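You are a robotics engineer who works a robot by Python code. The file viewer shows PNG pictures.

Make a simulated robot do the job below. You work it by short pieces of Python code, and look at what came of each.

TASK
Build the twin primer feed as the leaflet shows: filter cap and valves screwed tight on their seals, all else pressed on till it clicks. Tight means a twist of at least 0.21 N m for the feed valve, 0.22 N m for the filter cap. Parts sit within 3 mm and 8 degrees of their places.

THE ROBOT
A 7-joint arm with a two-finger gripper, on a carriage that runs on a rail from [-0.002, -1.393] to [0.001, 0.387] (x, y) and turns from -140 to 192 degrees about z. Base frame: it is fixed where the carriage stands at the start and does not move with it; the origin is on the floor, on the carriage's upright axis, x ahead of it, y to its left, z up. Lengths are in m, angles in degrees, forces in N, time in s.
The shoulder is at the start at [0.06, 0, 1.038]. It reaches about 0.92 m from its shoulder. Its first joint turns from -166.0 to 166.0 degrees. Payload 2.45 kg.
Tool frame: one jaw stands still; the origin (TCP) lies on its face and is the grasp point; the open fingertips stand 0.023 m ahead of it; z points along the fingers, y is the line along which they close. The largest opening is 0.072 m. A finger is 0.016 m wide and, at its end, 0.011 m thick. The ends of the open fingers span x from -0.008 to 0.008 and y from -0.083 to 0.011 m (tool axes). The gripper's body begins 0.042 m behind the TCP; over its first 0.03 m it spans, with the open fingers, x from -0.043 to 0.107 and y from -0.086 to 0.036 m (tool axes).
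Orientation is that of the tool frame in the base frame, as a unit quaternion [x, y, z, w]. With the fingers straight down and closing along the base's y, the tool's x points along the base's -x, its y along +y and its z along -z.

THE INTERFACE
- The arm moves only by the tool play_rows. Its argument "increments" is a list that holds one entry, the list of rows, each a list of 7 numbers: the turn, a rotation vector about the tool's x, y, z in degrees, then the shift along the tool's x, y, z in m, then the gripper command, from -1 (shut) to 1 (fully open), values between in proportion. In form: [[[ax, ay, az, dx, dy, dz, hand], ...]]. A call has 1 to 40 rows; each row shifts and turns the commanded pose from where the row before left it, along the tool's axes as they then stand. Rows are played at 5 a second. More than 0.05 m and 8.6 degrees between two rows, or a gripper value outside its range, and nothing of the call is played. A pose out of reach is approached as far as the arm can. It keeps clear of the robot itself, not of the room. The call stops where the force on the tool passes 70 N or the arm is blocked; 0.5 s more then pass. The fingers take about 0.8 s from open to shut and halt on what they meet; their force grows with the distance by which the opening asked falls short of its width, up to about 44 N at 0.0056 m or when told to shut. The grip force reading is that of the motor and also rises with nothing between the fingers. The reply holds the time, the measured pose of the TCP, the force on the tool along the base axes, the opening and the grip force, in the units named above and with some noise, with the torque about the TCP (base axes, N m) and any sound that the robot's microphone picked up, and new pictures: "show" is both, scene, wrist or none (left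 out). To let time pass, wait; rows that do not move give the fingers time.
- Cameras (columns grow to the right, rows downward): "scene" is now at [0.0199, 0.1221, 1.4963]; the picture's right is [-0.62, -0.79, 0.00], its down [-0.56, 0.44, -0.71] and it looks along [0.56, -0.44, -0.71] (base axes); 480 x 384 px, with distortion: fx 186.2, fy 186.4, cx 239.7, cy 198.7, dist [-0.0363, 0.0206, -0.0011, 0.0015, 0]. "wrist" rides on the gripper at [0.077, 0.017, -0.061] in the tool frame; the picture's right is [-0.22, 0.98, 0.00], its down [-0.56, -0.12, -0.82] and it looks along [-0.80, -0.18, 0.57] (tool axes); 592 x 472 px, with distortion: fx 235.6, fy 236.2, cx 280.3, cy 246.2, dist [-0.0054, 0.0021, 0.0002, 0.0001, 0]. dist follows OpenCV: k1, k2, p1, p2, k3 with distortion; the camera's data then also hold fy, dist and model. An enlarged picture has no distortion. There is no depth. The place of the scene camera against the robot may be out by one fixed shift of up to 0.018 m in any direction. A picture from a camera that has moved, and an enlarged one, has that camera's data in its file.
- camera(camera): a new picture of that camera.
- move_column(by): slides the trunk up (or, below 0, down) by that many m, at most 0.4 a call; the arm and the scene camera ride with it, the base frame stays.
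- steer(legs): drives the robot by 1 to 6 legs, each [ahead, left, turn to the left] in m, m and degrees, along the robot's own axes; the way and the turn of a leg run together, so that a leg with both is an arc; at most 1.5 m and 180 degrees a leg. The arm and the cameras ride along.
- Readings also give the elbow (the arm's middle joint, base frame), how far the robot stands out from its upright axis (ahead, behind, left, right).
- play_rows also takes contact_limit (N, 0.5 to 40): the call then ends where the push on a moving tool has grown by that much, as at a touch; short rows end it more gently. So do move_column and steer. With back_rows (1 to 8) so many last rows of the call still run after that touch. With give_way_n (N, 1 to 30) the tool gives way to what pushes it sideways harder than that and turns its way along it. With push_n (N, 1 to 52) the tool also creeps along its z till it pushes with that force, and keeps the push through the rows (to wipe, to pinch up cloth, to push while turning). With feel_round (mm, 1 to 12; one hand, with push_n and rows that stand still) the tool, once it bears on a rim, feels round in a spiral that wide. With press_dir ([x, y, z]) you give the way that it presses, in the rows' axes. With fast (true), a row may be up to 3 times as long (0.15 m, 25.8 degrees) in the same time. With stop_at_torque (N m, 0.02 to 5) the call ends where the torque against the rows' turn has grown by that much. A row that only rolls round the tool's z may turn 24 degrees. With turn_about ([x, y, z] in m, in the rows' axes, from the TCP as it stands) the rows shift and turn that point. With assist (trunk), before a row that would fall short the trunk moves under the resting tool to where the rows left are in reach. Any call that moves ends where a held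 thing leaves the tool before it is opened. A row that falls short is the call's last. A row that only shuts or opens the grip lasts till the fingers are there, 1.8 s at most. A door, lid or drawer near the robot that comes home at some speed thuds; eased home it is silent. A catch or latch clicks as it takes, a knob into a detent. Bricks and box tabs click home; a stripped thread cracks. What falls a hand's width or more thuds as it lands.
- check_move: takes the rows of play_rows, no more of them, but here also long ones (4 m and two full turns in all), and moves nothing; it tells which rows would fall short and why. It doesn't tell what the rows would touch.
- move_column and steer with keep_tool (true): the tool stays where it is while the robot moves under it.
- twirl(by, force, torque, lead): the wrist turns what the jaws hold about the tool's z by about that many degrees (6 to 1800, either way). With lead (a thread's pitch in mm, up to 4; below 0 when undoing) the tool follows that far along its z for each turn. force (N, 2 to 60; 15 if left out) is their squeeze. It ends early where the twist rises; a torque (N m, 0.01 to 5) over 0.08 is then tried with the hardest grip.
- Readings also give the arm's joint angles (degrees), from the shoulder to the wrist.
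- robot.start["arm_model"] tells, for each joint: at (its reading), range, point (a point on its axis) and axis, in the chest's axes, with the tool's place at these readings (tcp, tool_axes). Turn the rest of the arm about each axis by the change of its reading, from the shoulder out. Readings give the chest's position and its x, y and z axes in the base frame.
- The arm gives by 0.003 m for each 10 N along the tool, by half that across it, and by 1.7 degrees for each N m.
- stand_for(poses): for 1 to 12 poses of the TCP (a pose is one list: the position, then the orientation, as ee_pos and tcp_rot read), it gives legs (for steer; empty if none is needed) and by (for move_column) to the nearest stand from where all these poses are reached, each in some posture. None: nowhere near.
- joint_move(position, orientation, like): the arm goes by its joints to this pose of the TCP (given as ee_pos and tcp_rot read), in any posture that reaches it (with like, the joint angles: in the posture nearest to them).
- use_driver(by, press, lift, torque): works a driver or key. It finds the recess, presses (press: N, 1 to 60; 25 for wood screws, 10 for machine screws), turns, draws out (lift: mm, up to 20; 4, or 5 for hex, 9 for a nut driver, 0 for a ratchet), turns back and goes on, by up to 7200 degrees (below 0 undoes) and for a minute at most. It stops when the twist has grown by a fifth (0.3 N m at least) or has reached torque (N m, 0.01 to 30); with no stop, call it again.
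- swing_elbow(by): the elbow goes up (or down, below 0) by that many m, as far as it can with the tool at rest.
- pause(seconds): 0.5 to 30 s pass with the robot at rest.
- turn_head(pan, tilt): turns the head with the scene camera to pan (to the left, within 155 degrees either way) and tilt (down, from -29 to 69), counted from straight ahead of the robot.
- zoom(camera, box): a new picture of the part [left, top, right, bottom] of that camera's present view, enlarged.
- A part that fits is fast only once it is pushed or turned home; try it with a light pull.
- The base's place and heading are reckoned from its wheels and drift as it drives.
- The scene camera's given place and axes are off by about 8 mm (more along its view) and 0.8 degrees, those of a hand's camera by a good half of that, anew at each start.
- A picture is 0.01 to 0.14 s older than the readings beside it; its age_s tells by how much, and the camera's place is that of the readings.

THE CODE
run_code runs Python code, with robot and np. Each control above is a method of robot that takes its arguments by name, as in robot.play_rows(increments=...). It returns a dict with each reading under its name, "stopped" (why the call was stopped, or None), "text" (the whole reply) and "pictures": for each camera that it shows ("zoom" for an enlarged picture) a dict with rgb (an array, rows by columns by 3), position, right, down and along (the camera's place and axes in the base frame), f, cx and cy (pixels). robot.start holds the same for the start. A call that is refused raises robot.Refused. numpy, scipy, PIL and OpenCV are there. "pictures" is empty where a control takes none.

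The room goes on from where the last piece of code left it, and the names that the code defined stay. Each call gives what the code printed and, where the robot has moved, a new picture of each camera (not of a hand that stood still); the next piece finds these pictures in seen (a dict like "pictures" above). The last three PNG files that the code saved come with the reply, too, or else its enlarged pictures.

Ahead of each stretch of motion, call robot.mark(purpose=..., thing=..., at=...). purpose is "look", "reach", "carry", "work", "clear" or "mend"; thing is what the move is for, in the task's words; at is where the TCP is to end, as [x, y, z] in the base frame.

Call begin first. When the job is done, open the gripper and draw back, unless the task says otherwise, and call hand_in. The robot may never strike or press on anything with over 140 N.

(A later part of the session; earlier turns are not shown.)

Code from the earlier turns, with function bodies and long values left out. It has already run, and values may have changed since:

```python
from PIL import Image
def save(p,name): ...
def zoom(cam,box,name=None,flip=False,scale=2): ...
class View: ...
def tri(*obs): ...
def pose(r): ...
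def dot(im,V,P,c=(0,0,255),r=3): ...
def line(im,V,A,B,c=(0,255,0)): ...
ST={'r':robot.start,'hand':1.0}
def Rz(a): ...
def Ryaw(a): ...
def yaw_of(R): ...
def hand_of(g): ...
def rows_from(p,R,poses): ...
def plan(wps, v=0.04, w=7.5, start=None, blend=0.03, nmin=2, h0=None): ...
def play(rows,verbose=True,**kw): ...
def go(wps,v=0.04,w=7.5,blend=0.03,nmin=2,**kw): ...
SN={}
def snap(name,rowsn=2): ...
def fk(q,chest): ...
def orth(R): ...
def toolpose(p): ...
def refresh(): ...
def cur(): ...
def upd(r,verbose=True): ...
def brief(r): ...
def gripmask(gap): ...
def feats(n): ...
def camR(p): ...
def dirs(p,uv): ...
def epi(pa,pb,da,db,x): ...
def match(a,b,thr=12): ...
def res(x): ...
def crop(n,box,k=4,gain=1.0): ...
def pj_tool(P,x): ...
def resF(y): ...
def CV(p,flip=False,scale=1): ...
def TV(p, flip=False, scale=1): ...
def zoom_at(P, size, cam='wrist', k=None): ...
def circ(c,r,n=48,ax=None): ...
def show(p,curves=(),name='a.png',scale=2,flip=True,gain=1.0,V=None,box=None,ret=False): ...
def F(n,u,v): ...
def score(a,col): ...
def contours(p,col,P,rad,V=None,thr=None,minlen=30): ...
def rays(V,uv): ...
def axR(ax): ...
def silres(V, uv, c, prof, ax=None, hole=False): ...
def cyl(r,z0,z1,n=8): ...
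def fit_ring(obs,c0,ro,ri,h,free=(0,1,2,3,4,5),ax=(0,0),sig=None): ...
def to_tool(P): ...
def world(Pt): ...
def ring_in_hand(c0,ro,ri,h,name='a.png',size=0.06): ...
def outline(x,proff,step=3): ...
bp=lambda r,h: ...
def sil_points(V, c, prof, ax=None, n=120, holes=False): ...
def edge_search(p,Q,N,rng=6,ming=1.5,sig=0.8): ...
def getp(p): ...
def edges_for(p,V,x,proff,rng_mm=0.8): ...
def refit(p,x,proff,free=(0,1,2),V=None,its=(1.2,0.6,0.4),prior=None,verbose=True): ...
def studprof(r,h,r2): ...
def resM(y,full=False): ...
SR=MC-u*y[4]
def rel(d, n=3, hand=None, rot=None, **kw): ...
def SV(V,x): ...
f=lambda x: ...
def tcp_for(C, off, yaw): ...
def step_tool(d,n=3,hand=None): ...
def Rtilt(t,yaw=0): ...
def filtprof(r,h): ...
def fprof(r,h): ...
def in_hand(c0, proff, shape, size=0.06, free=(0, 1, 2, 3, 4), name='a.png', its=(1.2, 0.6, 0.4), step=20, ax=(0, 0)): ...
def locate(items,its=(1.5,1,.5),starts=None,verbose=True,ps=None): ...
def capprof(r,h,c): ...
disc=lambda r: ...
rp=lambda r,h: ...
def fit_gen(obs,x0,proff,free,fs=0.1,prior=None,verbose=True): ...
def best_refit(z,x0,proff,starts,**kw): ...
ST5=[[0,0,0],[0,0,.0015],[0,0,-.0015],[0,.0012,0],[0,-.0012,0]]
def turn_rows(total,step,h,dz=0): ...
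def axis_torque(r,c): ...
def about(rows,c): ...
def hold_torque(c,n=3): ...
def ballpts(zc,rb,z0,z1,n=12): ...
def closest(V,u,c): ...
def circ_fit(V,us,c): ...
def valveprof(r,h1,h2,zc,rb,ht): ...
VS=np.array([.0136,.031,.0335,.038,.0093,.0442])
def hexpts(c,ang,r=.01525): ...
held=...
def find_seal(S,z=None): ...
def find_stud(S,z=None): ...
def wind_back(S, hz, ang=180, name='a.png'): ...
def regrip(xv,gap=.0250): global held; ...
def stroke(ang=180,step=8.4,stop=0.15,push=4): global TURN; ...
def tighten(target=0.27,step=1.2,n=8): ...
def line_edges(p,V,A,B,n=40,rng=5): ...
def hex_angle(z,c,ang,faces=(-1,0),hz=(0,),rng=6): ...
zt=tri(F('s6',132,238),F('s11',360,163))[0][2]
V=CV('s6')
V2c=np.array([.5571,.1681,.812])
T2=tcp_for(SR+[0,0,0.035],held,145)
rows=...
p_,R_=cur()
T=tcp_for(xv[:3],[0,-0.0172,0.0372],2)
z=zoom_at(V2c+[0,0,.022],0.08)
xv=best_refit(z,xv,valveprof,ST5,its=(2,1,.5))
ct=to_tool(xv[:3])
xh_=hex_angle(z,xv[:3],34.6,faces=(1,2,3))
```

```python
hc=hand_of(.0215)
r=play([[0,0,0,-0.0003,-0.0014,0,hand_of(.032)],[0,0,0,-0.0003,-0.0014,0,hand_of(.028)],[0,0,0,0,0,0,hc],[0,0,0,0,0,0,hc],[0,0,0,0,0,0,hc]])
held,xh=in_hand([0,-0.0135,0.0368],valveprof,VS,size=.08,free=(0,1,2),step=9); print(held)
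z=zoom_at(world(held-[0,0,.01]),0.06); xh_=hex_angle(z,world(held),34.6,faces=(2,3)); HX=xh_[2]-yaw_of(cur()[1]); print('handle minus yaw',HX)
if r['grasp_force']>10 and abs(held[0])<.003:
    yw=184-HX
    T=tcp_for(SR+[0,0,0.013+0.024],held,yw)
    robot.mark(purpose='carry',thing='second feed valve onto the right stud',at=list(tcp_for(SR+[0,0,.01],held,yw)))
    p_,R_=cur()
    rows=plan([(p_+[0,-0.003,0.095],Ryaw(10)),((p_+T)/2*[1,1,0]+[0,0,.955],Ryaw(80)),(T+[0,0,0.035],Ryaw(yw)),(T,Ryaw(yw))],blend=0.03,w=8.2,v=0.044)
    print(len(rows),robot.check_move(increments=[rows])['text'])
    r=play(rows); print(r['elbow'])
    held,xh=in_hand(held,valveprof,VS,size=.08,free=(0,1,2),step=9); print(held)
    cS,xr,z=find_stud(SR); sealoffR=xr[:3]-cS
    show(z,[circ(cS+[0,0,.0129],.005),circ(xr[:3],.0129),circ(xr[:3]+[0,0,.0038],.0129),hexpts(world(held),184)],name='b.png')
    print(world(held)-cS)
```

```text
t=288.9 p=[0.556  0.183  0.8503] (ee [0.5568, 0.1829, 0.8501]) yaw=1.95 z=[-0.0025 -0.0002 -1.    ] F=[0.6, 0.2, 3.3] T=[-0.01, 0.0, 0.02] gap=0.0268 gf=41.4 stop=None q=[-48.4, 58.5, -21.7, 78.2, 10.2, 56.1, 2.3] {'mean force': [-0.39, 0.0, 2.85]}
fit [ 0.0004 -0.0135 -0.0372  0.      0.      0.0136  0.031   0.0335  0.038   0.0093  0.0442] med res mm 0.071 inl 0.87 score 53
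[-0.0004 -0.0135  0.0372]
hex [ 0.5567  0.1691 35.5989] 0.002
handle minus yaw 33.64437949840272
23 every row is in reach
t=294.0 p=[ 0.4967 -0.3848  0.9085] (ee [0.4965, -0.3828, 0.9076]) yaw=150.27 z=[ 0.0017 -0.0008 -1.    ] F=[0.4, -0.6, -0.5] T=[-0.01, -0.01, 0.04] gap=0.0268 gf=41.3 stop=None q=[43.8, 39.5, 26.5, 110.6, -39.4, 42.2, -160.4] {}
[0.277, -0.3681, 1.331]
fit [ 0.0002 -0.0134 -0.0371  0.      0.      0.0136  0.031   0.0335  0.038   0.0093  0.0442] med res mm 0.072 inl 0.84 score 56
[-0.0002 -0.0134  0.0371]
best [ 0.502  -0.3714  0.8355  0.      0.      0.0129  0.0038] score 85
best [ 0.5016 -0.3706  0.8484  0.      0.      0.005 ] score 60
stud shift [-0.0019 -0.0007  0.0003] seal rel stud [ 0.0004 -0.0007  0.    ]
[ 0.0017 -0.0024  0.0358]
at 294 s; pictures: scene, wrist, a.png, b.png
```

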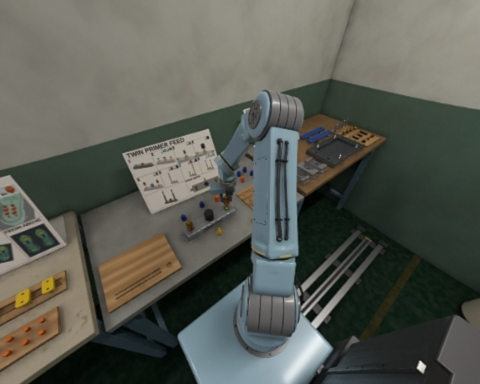

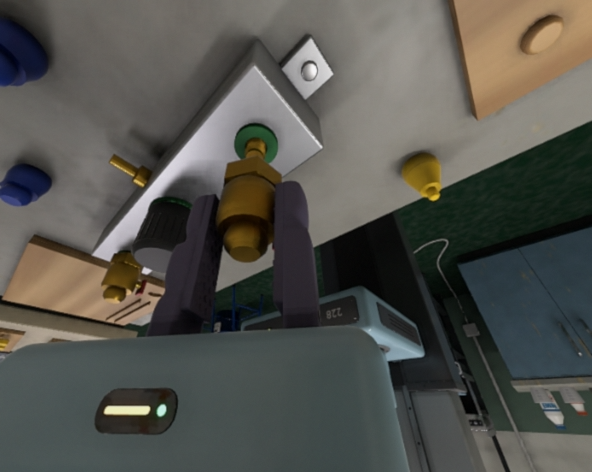

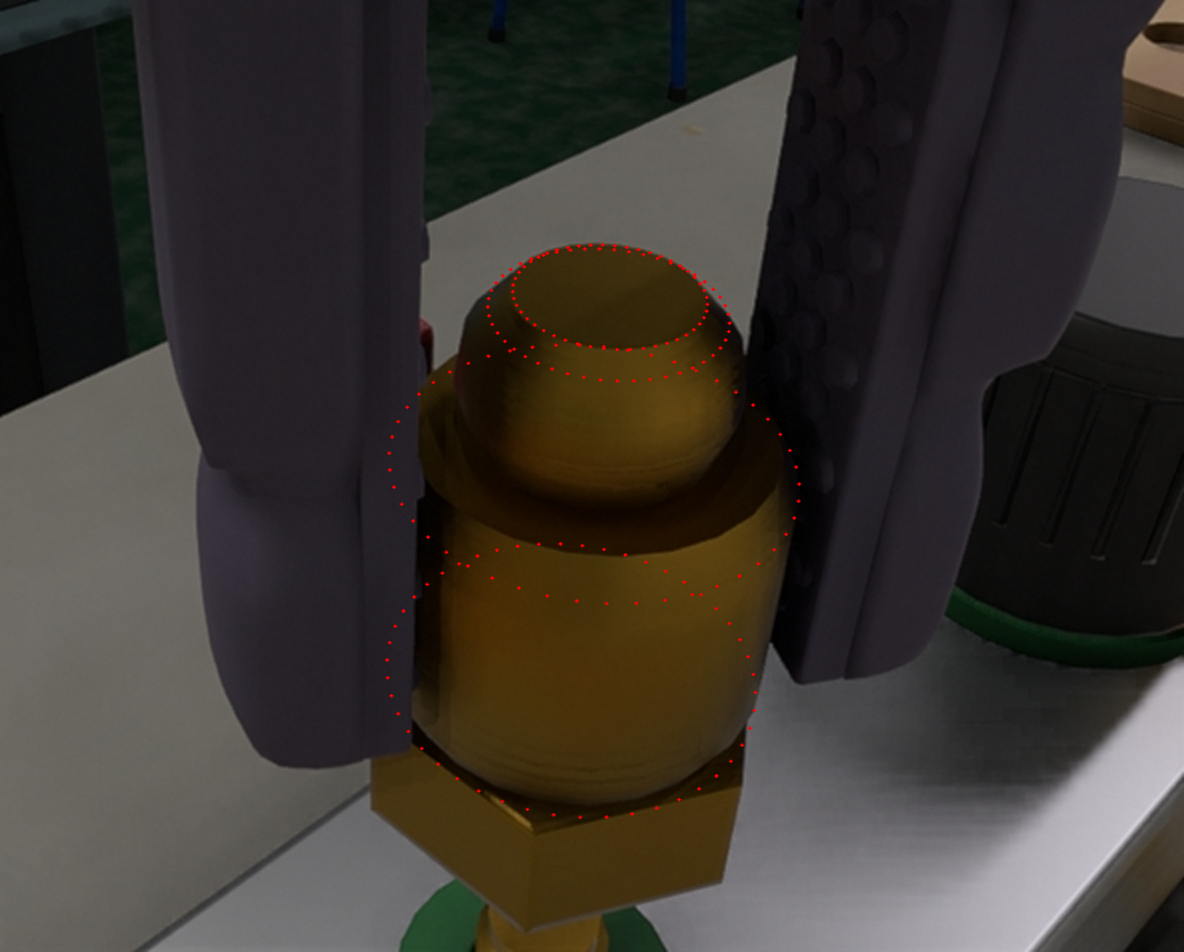

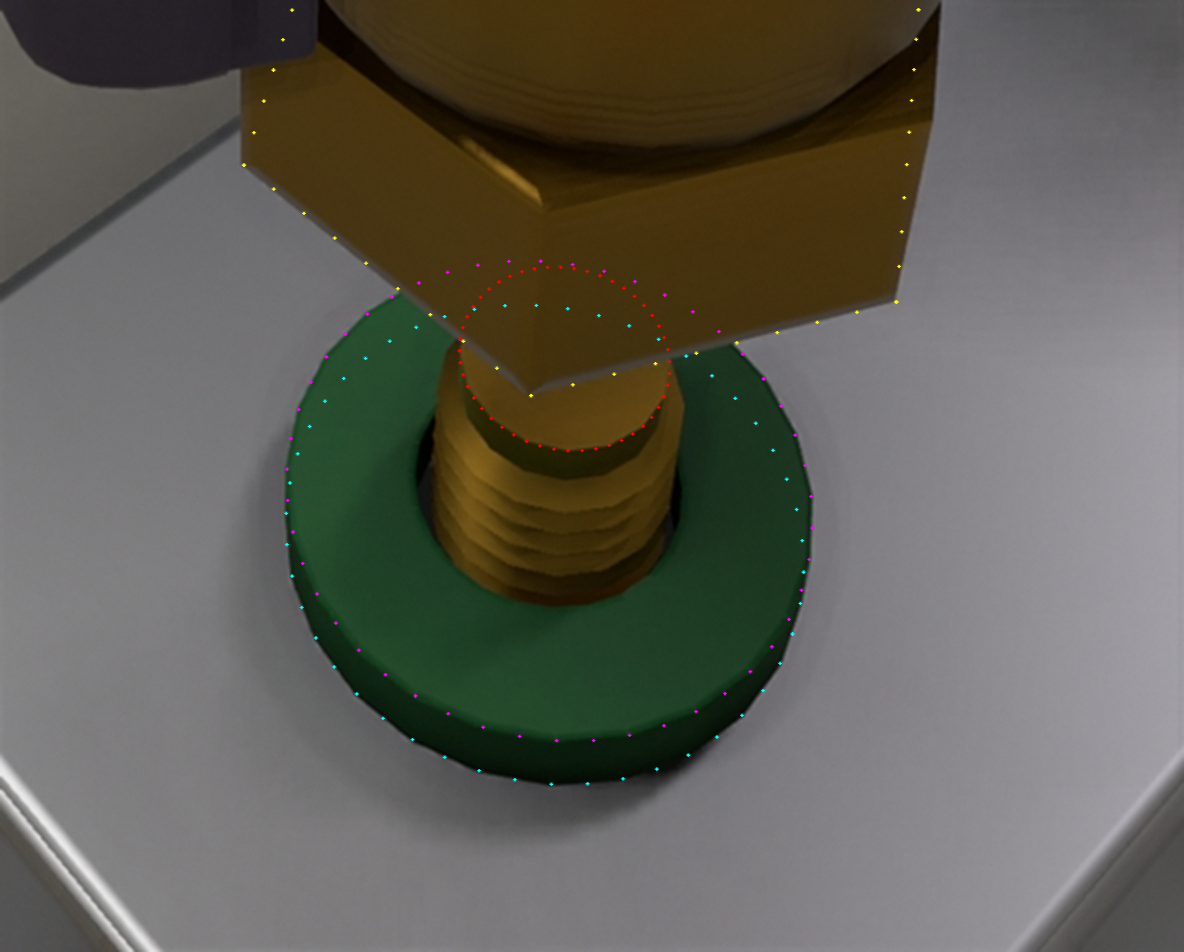

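```python
d=cS+[0,0,.016]-world(held); print(d)
rel(d,3,rot=Ryaw(yw))
xr,z=find_seal(SR+[-.001,-.001,0]); cS=xr[:3]-sealoffR; print(cS-SR,world(held)-cS)
show(z,[circ(xr[:3],.0129),circ(xr[:3]+[0,0,.0038],.0129),hexpts(world(held),184)])
```

```text
[-0.0017  0.0024 -0.0198]
t=295.0 p=[ 0.4962 -0.3804  0.8881] (ee [0.4959, -0.3791, 0.8882]) yaw=150.18 z=[ 0.0008  0.0029 -1.    ] F=[0.4, -0.1, -0.3] T=[0.0, 0.03, 0.0] gap=0.0268 gf=41.3 stop=None q=[42.5, 41.5, 24.9, 111.5, -40.3, 38.9, -157.6] {}
best [ 0.5025 -0.3698  0.8362  0.      0.      0.0129  0.0038] score 64
[-0.0014  0.0009  0.001 ] [0.0006 0.0005 0.0148]
at 295 s; pictures: scene, wrist, a.png
```

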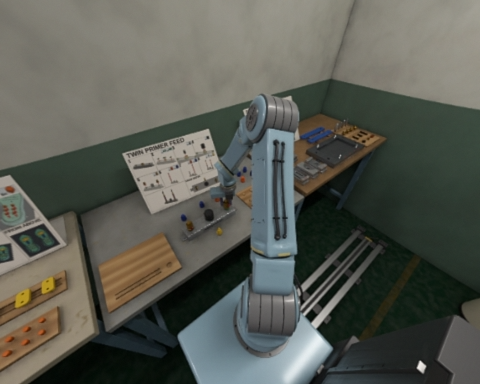

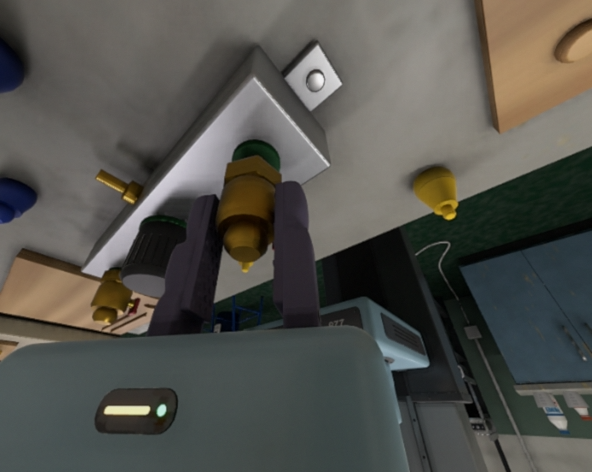

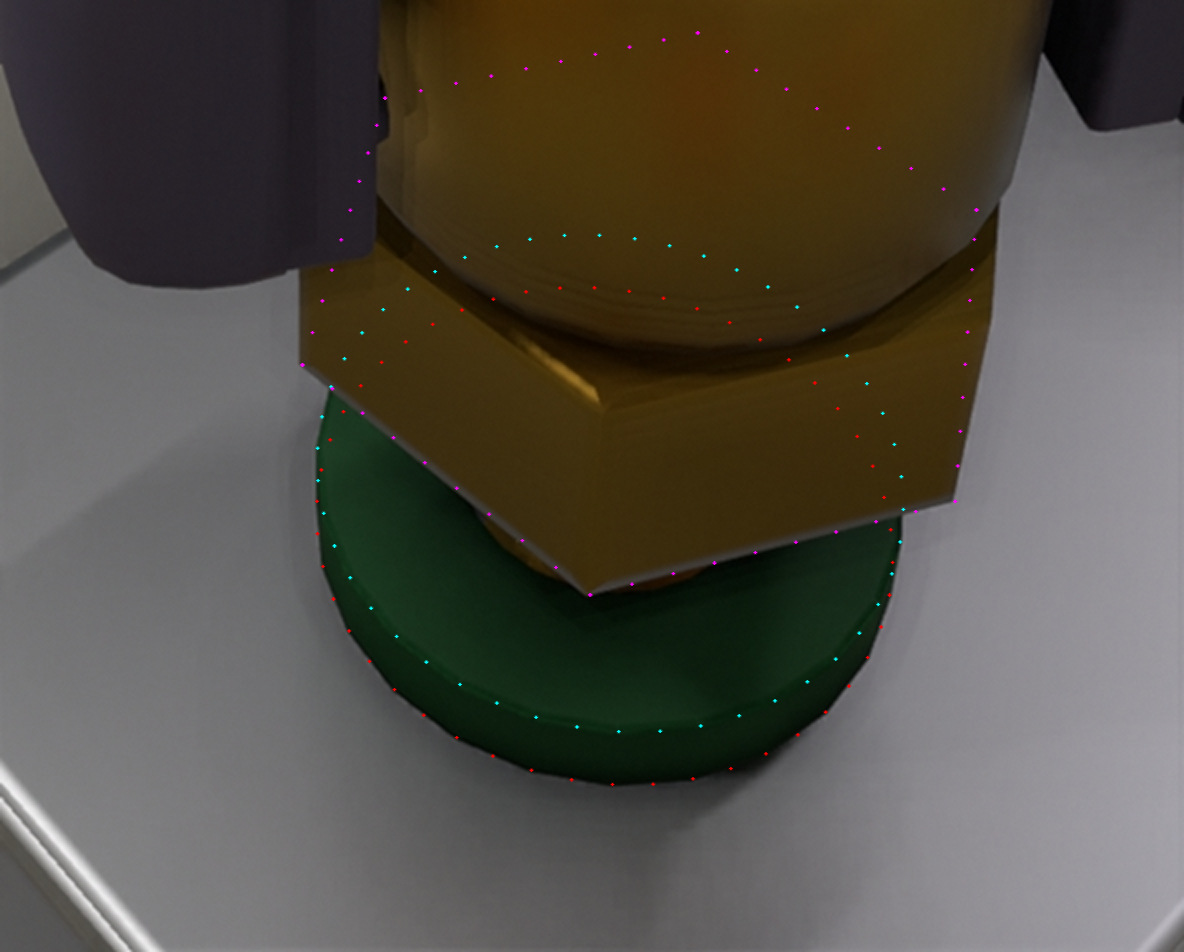

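```python
p_,R_=cur()
zs=[-0.0008,-0.0025,-0.005,-0.0075,-0.010,-0.012]
rows=rows_from(p_,R_,[(p_+[-0.0005,-0.0005,z],R_,ST['hand']) for z in zs])
r=play(rows,contact_limit=6)
xr,z=find_seal(SR+[-.001,0,0]); cS=xr[:3]-sealoffR; print(cS-SR,world(held)-cS)
show(z,[circ(xr[:3],.0129),circ(xr[:3]+[0,0,.0038],.0129),hexpts(world(held),184)])
```

```text
t=296.5 p=[ 0.4971 -0.3813  0.8815] (ee [0.4949, -0.3806, 0.8832]) yaw=150.24 z=[ 0.0037 -0.0038 -1.    ] F=[2.3, -2.1, 0.2] T=[-0.05, 0.01, -0.01] gap=0.0268 gf=41.5 stop=stopped in row 5: the force on the tool changed by as much as was asked; the commanded pose now lies on the row's line, as far along as the tool got q=[42.2, 41.9, 24.5, 111.6, -40.6, 38.1, -156.9] {'stopped in row 5': "the force on the tool changed by as much as was asked; the commanded pose now lies on the row's line, as far along as the tool got"}
best [ 0.5034 -0.3697  0.8338  0.      0.      0.0129  0.0038] score 51
[-0.0005  0.001  -0.0014] [ 0.0007 -0.0008  0.0106]
at 297 s; pictures: scene, wrist, a.png
```

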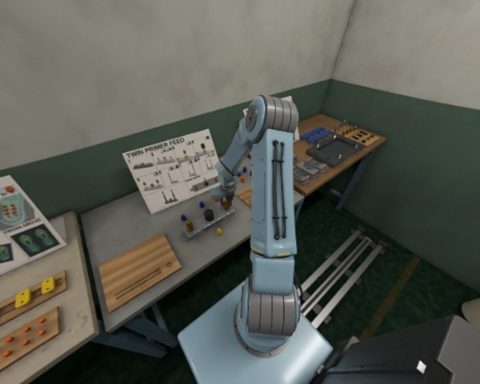

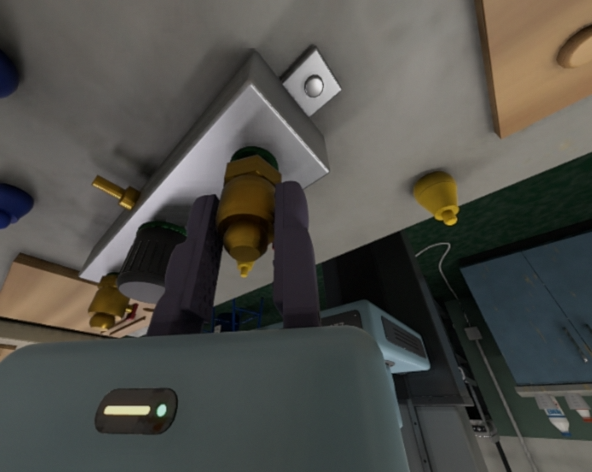

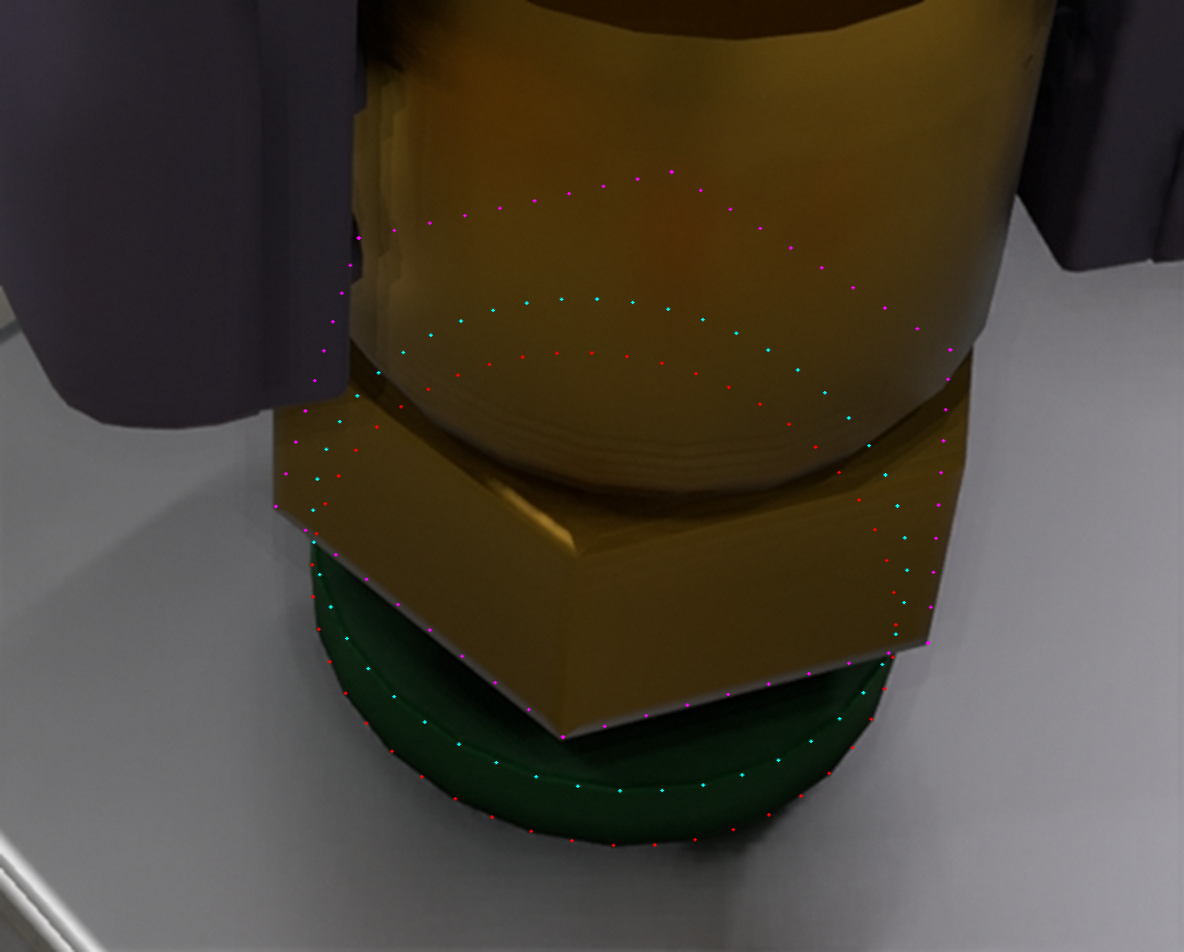

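```python
robot.mark(purpose='work',thing='screw the second feed valve tight',at=list(tcp_for(SR+[0,0,.004],held,-5)))
TURN=0
r=stroke(280,push=6)
if not r['stopped']:
    xv=wind_back(SR,0.009,ang=213.6)
    z=zoom_at(SR+[0,0,.012],0.06); xh_=hex_angle(z,xv[:3],184-TURN,faces=(-2,-1)); print('handle minus camera side',xh_[2]-180-yaw_of(cur()[1]))
    show(z,[hexpts(np.r_[xh_[:2],xv[2]],xh_[2])],name='b.png')
```

```text
t=305.1 p=[ 0.5139 -0.377   0.8804] (ee [0.5132, -0.3769, 0.8825]) yaw=-129.73 z=[-0.0016  0.001  -1.    ] F=[2.6, -1.6, 4.8] T=[0.08, 0.04, 0.02] gap=0.0268 gf=40.2 stop=None q=[-8.1, 50.4, -45.6, 108.4, 38.0, 51.8, 48.9] {}
[0.3909, -0.1654, 1.2769] turn 280.0 dz -0.0009 axis torque 0.025
t=308.5 p=[ 0.4736 -0.3651  0.8802] (ee [0.4733, -0.3641, 0.8815]) yaw=84.24 z=[-0.0051 -0.0009 -1.    ] F=[0.1, -0.7, -0.3] T=[0.0, 0.01, 0.0] gap=0.0584 gf=0.0 stop=None q=[32.8, 38.3, 12.0, 116.9, -24.9, 30.9, -100.2] {}
best [ 0.5017 -0.3695  0.8443  0.      0.      0.0136  0.031   0.0335  0.038   0.0093  0.0442] score 59
valve in tool [ 0.0015 -0.0287  0.0357] rel stud [-0.0019  0.0011  0.01  ]
hex [  0.5018  -0.3695 -95.9132] 0.026
handle minus camera side -360.1507270286528
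at 308 s; pictures: scene, wrist, a.png, b.png
```

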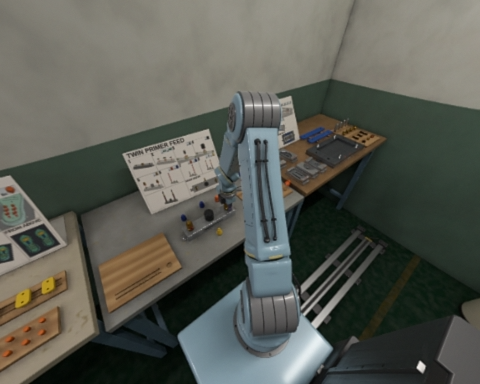

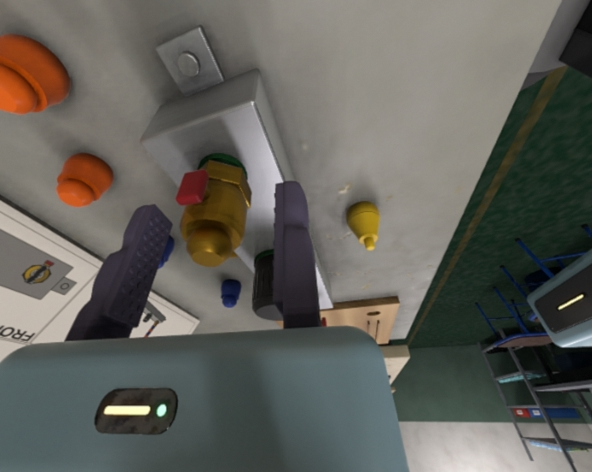

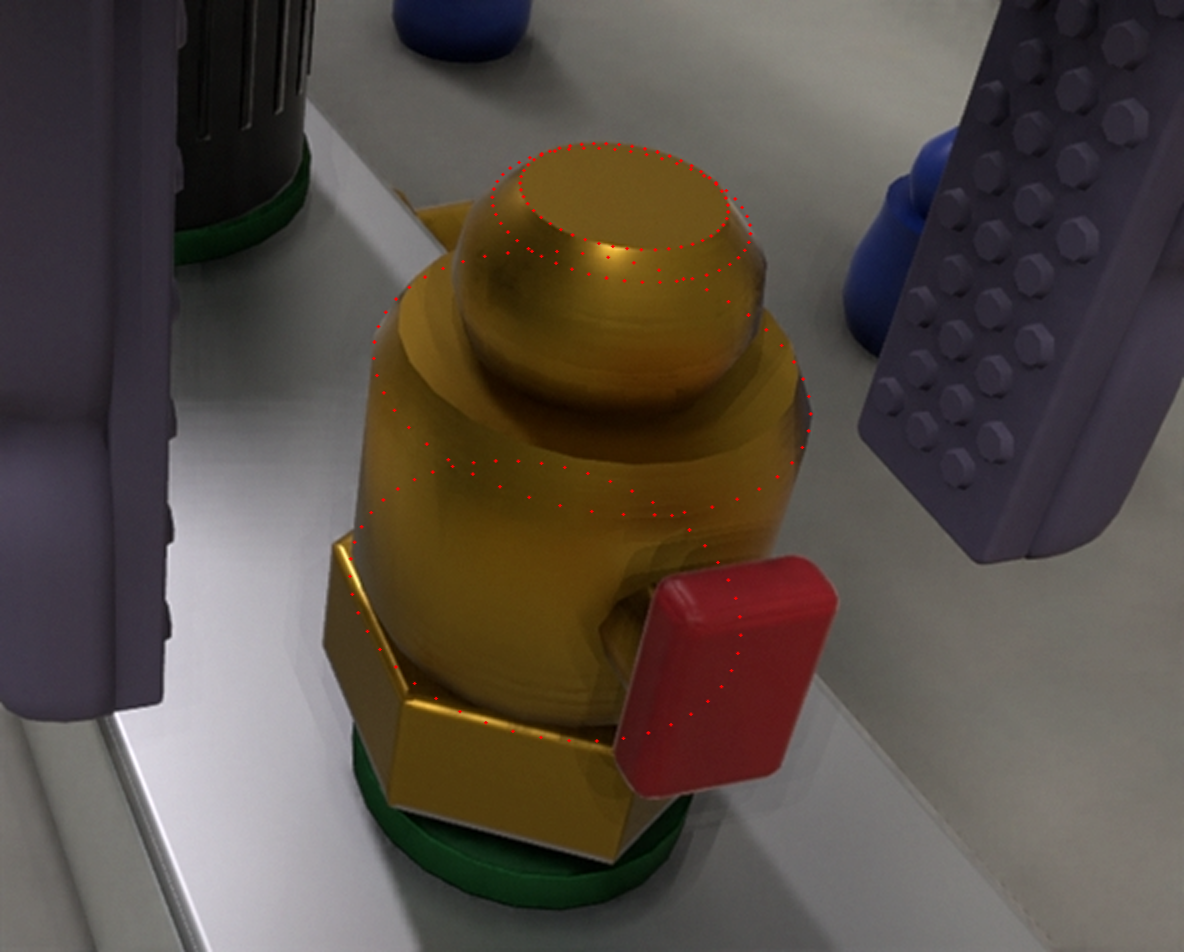

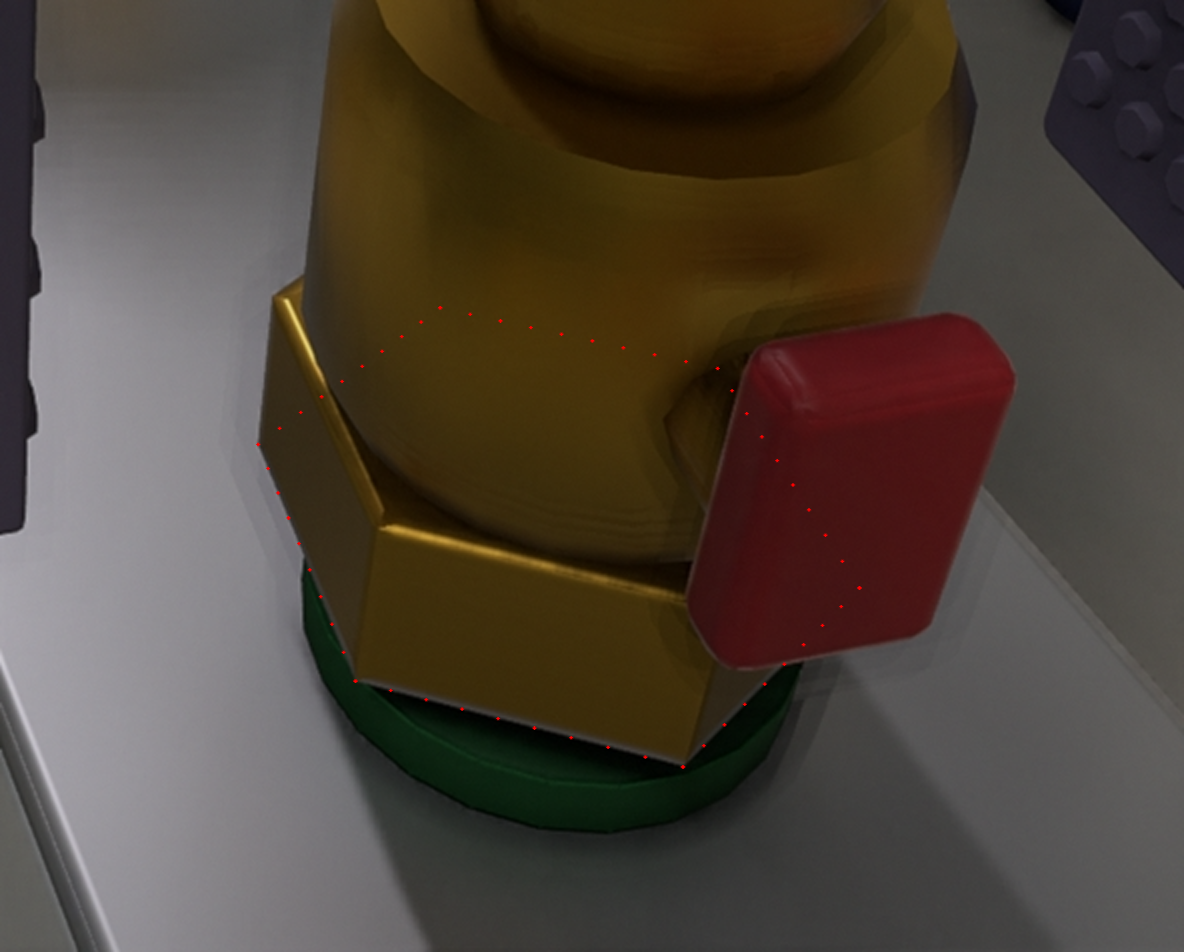

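```python
r=regrip(xv); r=stroke(210)
for i in range(4):
    if r['stopped']: break
    hz=0.0104-TURN/360*0.0018
    xv=wind_back(SR+[-.001,0,0],hz); r=regrip(xv); r=stroke(180 if TURN<950 else 120,step=8.4 if TURN<950 else 6)
z=zoom_at(SR+[0,0,.008],0.05); xh_=hex_angle(z,world(held),180+yaw_of(cur()[1]),faces=(-2,-1,0))
show(z,[hexpts(np.r_[xh_[:2],world(held)[2]],xh_[2])],name='b.png',gain=1.5)
```

```text
t=309.9 p=[ 0.488  -0.3681  0.8822] (ee [0.4896, -0.3677, 0.8821]) yaw=83.97 z=[ 0.0071  0.0006 -1.    ] F=[3.2, -1.8, 0.3] T=[0.02, 0.17, -0.07] gap=0.0271 gf=16.9 stop=None q=[32.7, 39.3, 12.5, 114.2, -24.8, 32.2, -100.6] {'mean force': [3.34, -0.34, 0.28]}
t=317.5 p=[ 0.514  -0.3778  0.8793] (ee [0.5127, -0.3772, 0.8799]) yaw=-125.88 z=[ 0.0078 -0.003  -1.    ] F=[3.1, -0.9, 5.6] T=[0.04, 0.05, 0.01] gap=0.0271 gf=15.4 stop=None q=[-5.8, 48.9, -41.6, 108.7, 36.3, 48.3, 48.3] {}
[0.3853, -0.1758, 1.2869] turn 489.8 dz -0.0026 axis torque 0.025
t=320.5 p=[ 0.479  -0.3519  0.8802] (ee [0.479, -0.3518, 0.8796]) yaw=54.21 z=[ 0.0064 -0.0002 -1.    ] F=[-0.3, 0.6, 0.2] T=[0.0, 0.05, 0.03] gap=0.0577 gf=0.1 stop=None q=[27.6, 37.9, 7.3, 117.4, -17.7, 28.9, -73.8] {}
best [ 0.5023 -0.3689  0.8446  0.      0.      0.0136  0.031   0.0335  0.038   0.0093  0.0442] score 70
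valve in tool [ 0.0003 -0.0287  0.0357] rel stud [-0.0001  0.0011  0.009 ]
t=321.8 p=[ 0.4908 -0.3632  0.881 ] (ee [0.491, -0.3623, 0.8815]) yaw=54.05 z=[ 0.005   0.0029 -1.    ] F=[4.3, -0.5, -0.6] T=[0.06, 0.1, -0.01] gap=0.0273 gf=16.8 stop=None q=[28.4, 38.9, 7.8, 114.2, -18.3, 31.7, -75.5] {'mean force': [2.59, -0.7, 0.27]}
t=328.0 p=[ 0.5146 -0.3774  0.8804] (ee [0.5142, -0.376, 0.8812]) yaw=-126.22 z=[ 0.003   0.0005 -1.    ] F=[6.4, 1.7, 2.9] T=[0.01, 0.08, -0.03] gap=0.0273 gf=16.0 stop=None q=[-4.4, 48.0, -39.4, 108.6, 34.2, 47.3, 50.8] {}
[0.381, -0.1849, 1.2917] turn 670.1 dz -0.0005 axis torque 0.041
t=331.1 p=[ 0.4773 -0.3524  0.8794] (ee [0.478, -0.3524, 0.8815]) yaw=53.96 z=[ 0.0003  0.0005 -1.    ] F=[-0.6, -0.9, -0.3] T=[0.01, -0.01, 0.0] gap=0.0576 gf=0.0 stop=None q=[28.9, 37.9, 8.9, 117.4, -20.3, 29.6, -71.8] {}
best [ 0.5021 -0.3685  0.8417  0.      0.      0.0136  0.031   0.0335  0.038   0.0093  0.0442] score 65
valve in tool [-0.0015 -0.0295  0.0377] rel stud [0.0001 0.0014 0.008 ]
t=332.5 p=[ 0.4919 -0.3602  0.8798] (ee [0.492, -0.3606, 0.8799]) yaw=54.13 z=[-0.0018  0.002  -1.    ] F=[1.7, -1.7, 0.3] T=[0.02, -0.08, 0.05] gap=0.0271 gf=19.5 stop=None q=[29.4, 39.4, 9.3, 114.0, -20.9, 32.2, -73.3] {'mean force': [2.53, -1.59, 0.34]}
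t=337.5 p=[ 0.5137 -0.3782  0.8784] (ee [0.5141, -0.3768, 0.8788]) yaw=-126.09 z=[ 0.0001 -0.0017 -1.    ] F=[3.5, -0.7, 2.4] T=[-0.01, 0.09, 0.03] gap=0.0271 gf=19.1 stop=None q=[-3.4, 47.7, -37.7, 108.5, 32.8, 46.2, 52.4] {}
[0.3824, -0.1848, 1.2909] turn 850.3 dz -0.0013 axis torque 0.05
t=340.5 p=[ 0.4779 -0.3513  0.8772] (ee [0.4773, -0.3519, 0.8782]) yaw=54.16 z=[ 0.0015  0.0024 -1.    ] F=[0.2, -1.1, 0.2] T=[0.02, -0.02, -0.02] gap=0.0575 gf=0.1 stop=None q=[29.9, 38.3, 10.4, 117.4, -22.1, 29.6, -70.4] {}
best [ 0.5023 -0.3691  0.8412  0.      0.      0.0136  0.031   0.0335  0.038   0.0093  0.0442] score 71
valve in tool [ 0.0002 -0.0302  0.036 ] rel stud [-0.0006  0.0005  0.0067]
t=341.6 p=[ 0.4911 -0.3617  0.8776] (ee [0.4897, -0.3629, 0.8783]) yaw=54.18 z=[-0.0018 -0.0023 -1.    ] F=[-2.1, 1.7, -0.7] T=[-0.01, 0.0, -0.03] gap=0.0271 gf=18.6 stop=None q=[30.2, 39.6, 10.3, 114.0, -22.7, 32.1, -71.7] {'mean force': [-2.27, 0.74, -0.08]}
t=346.6 p=[ 0.515  -0.3769  0.8774] (ee [0.514, -0.3758, 0.8774]) yaw=-125.81 z=[-0.0022  0.005  -1.    ] F=[-1.1, 4.8, 4.4] T=[0.19, -0.07, -0.01] gap=0.0271 gf=19.9 stop=None q=[-2.3, 47.4, -36.2, 108.2, 31.6, 45.9, 53.3] {}
[0.3793, -0.1932, 1.294] turn 1030.3 dz -0.0006 axis torque 0.035
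t=349.6 p=[ 0.4789 -0.3531  0.8766] (ee [0.4795, -0.3526, 0.8763]) yaw=54.10 z=[-0.0021 -0.0001 -1.    ] F=[0.5, 0.0, 0.3] T=[0.0, 0.01, -0.05] gap=0.058 gf=0.1 stop=None q=[30.5, 38.6, 11.1, 117.1, -23.8, 29.8, -68.9] {}
best [ 0.5023 -0.3695  0.8409  0.      0.      0.0136  0.031   0.0335  0.038   0.0093  0.0442] score 65
valve in tool [-0.0005 -0.0287  0.0357] rel stud [0.0003 0.0008 0.0055]
t=350.9 p=[ 0.492  -0.3618  0.8772] (ee [0.4906, -0.3613, 0.8783]) yaw=54.11 z=[-0.0005 -0.0008 -1.    ] F=[2.3, -2.4, -0.1] T=[0.0, 0.05, -0.03] gap=0.0269 gf=16.6 stop=None q=[31.0, 39.7, 11.5, 114.0, -24.2, 32.2, -70.3] {'mean force': [2.2, -2.0, -0.24]}
t=354.0 p=[ 0.5026 -0.3559  0.8766] (ee [0.5022, -0.3552, 0.877]) yaw=2.30 z=[ 0.0028 -0.0022 -1.    ] F=[0.0, 0.2, 0.6] T=[-0.1, 0.1, -0.02] gap=0.0269 gf=16.5 stop=stopped in row 10: the torque grew by the amount asked; the commanded pose is now the measured one q=[20.4, 39.7, -1.1, 112.6, -6.8, 31.9, -33.0] {'stopped in row 10': 'the torque grew by the amount asked; the commanded pose is now the measured one'}
[0.3301, -0.284, 1.3261] turn 1082.1 dz -0.0009 axis torque -0.02
hex [  0.5028  -0.3694 183.1146] 0.003
at 354 s; pictures: scene, wrist, a.png, b.png
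```

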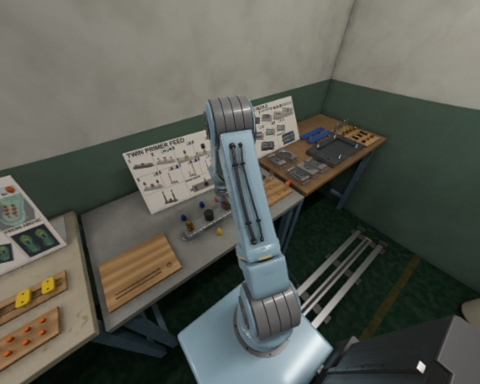

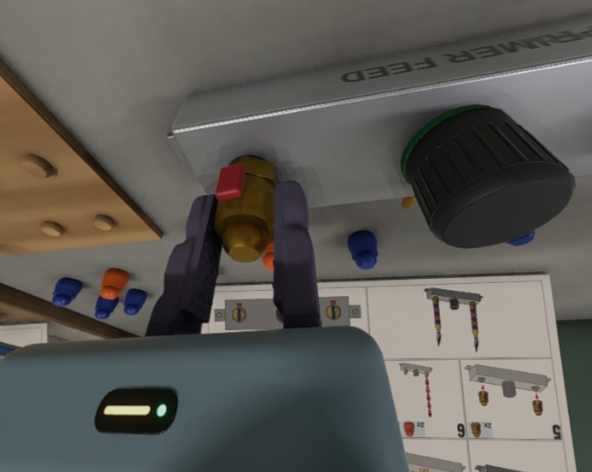

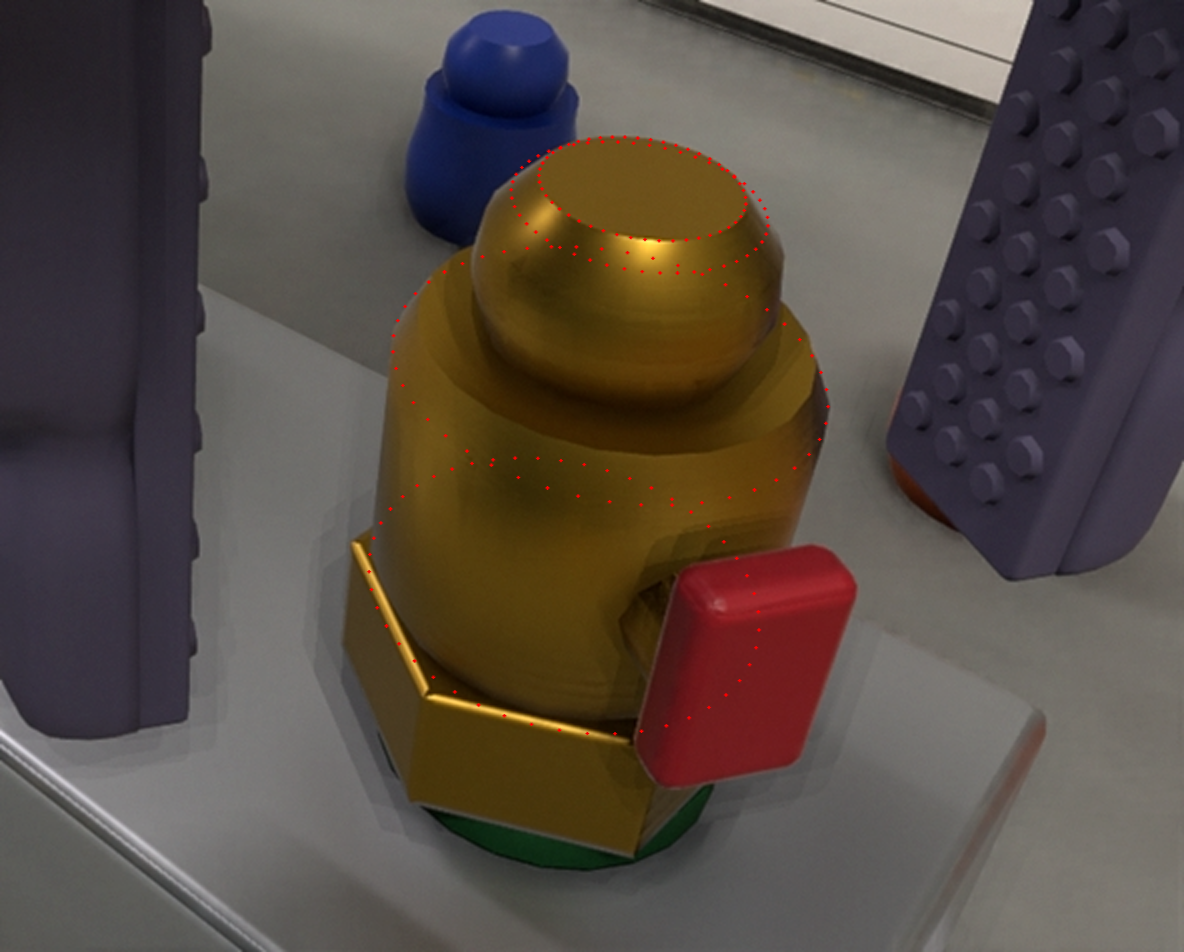

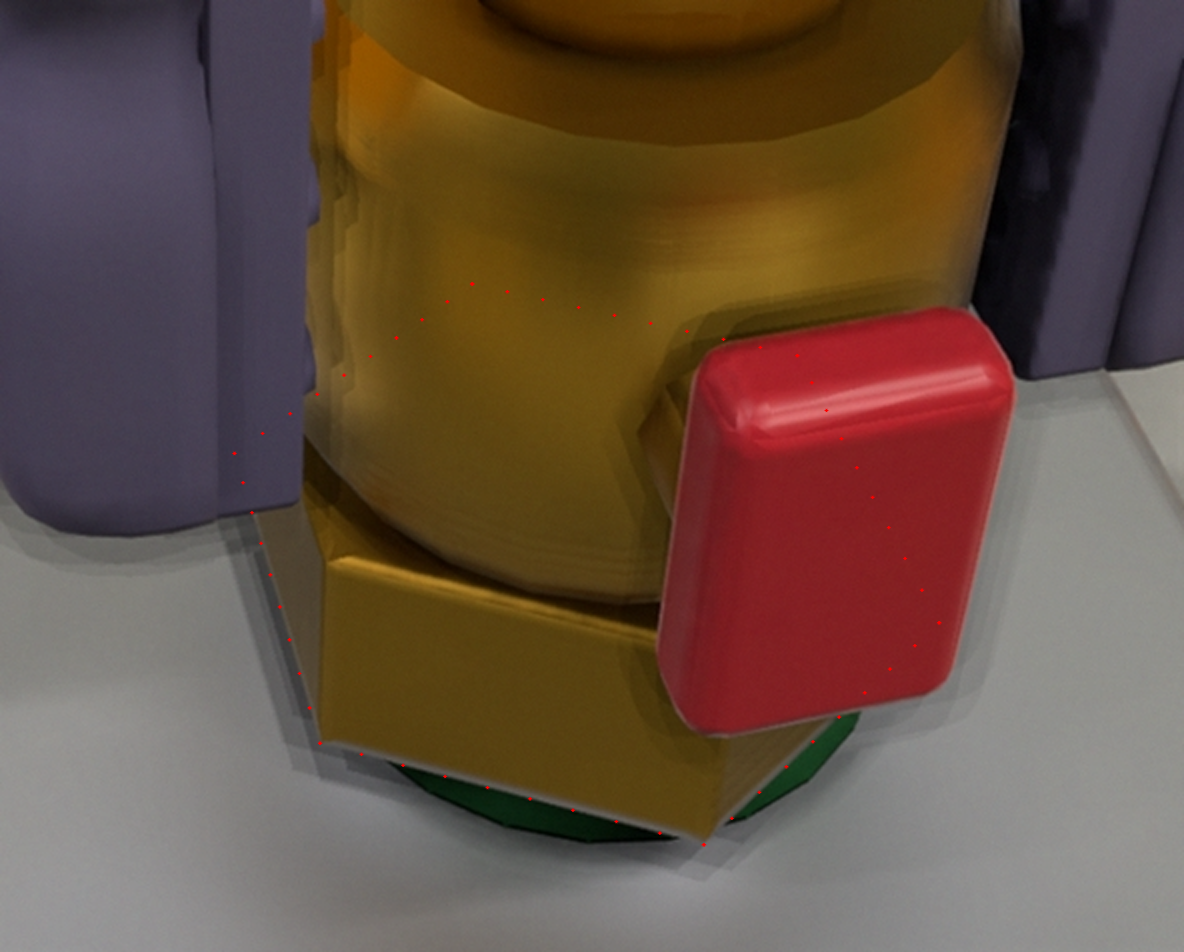

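```python
hc=hand_of(.021)
r=play([[0,0,0,0,0,0,hc]]+[[0,0,1.5,0,0,0,hc]]*4,stop_at_torque=0.36,turn_about=[0,-0.0135,0]); tq=axis_torque(r,held); print('axis torque',tq)
if not r['stopped'] and tq<0.29: tighten(0.28,step=1.3,n=5)
z=zoom_at(SR+[0,0,.008],0.05); xh_=hex_angle(z,world(held),180+yaw_of(cur()[1])+1,faces=(-2,-1,0))
show(z,[hexpts(np.r_[xh_[:2],world(held)[2]],xh_[2])],name='b.png',gain=1.5)
p=snap('s15',2)
```

```text
t=355.7 p=[ 0.5028 -0.357   0.8772] (ee [0.5028, -0.3553, 0.8783]) yaw=-2.82 z=[ 0.0012 -0.0021 -1.    ] F=[-0.5, -1.6, 0.7] T=[-0.32, -0.08, 0.1] gap=0.0266 gf=42.2 stop=None q=[19.4, 39.9, -2.4, 112.4, -5.1, 32.1, -29.5] {}
axis torque 0.10587019044431913
t=356.2 p=[ 0.503  -0.3558  0.8765] (ee [0.5031, -0.3553, 0.8783]) yaw=-4.44 z=[ 0.0013 -0.0028 -1.    ] F=[-0.6, -1.9, 0.9] T=[-0.34, 0.07, 0.25] gap=0.0266 gf=41.9 stop=None q=[19.1, 39.9, -2.8, 112.3, -4.6, 32.2, -28.4] {}
axis torque 0.256
t=356.7 p=[ 0.5046 -0.3543  0.8771] (ee [0.5034, -0.3562, 0.8772]) yaw=-5.37 z=[ 0.0002 -0.0026 -1.    ] F=[0.5, -1.9, -0.1] T=[-0.17, 0.16, 0.23] gap=0.0266 gf=41.7 stop=None q=[18.9, 39.9, -3.1, 112.2, -4.2, 32.2, -27.7] {}
axis torque 0.221
t=357.1 p=[ 0.5039 -0.3555  0.8769] (ee [0.5037, -0.3562, 0.8772]) yaw=-6.61 z=[ 0.0015 -0.0031 -1.    ] F=[-1.1, -2.4, 0.8] T=[0.14, 0.0, 0.37] gap=0.0266 gf=42.0 stop=None q=[18.7, 40.0, -3.3, 112.2, -3.9, 32.3, -26.9] {}
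axis torque 0.381
hex [  0.5021  -0.3688 173.5255] 0.036
at 357 s; pictures: scene, wrist, b.png
```

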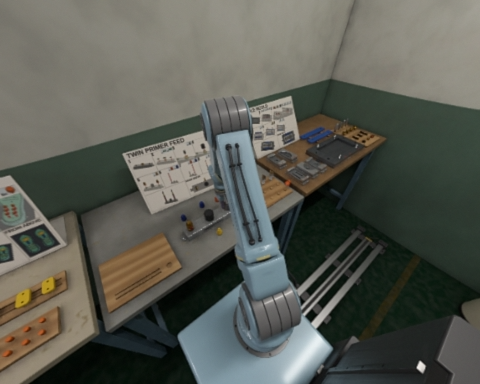

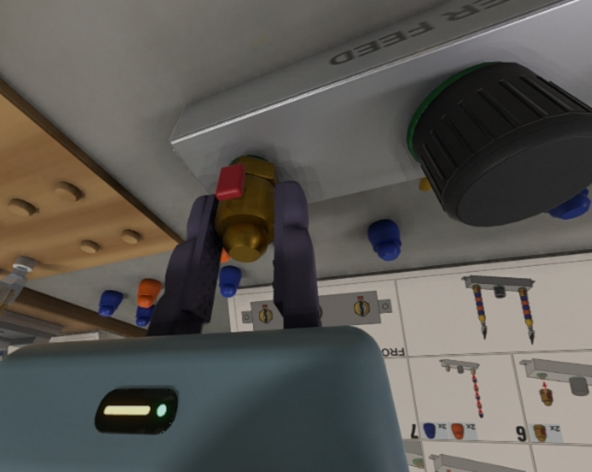

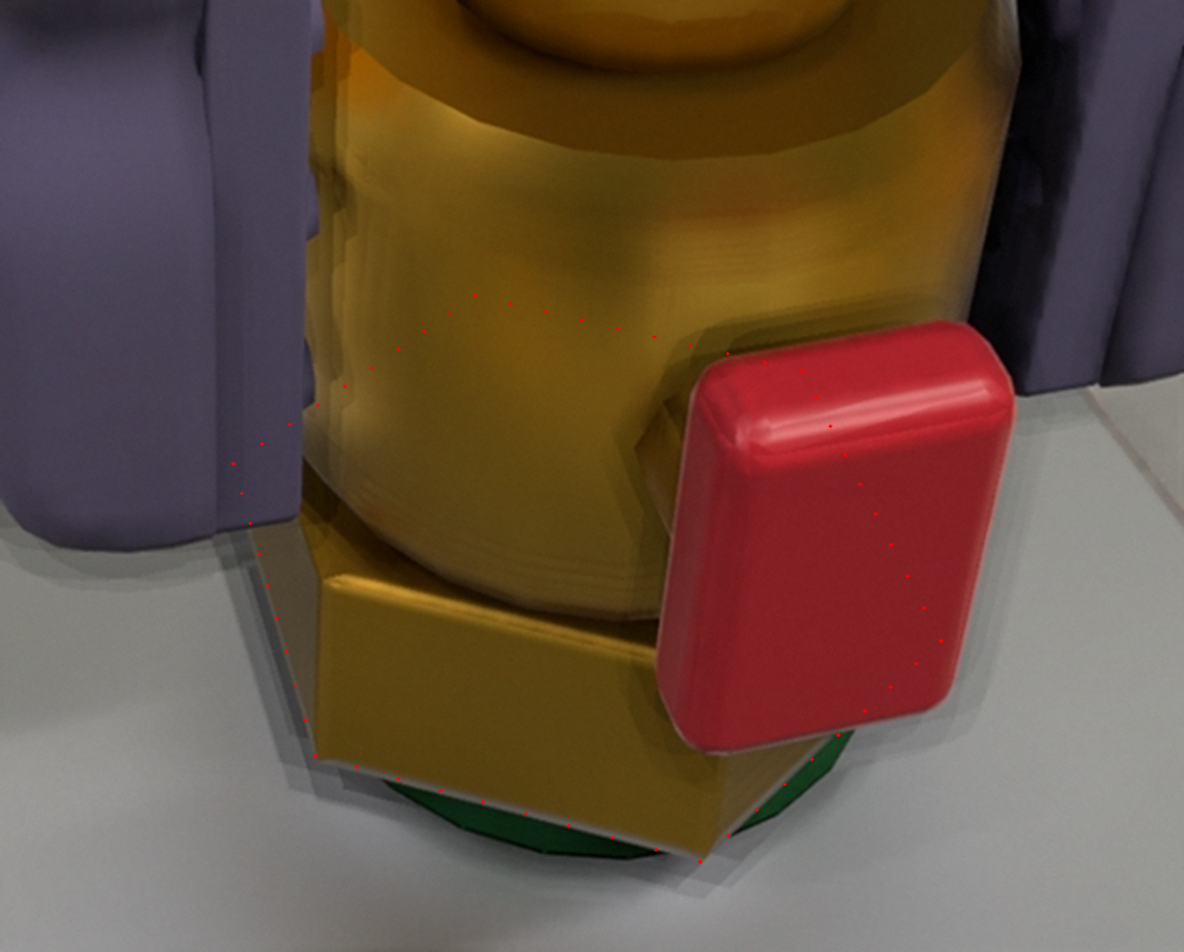

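```python
Image.fromarray(SN['s15']['p']['rgb'][::-1,::-1]).save('a.png')
Image.fromarray(SN['s13']['p']['rgb'][::-1,::-1]).save('b.png')
Image.fromarray(SN['s12']['p']['rgb'][::-1,::-1]).save('c.png')
```

```text
at 357 s; pictures: a.png, b.png, c.png
```

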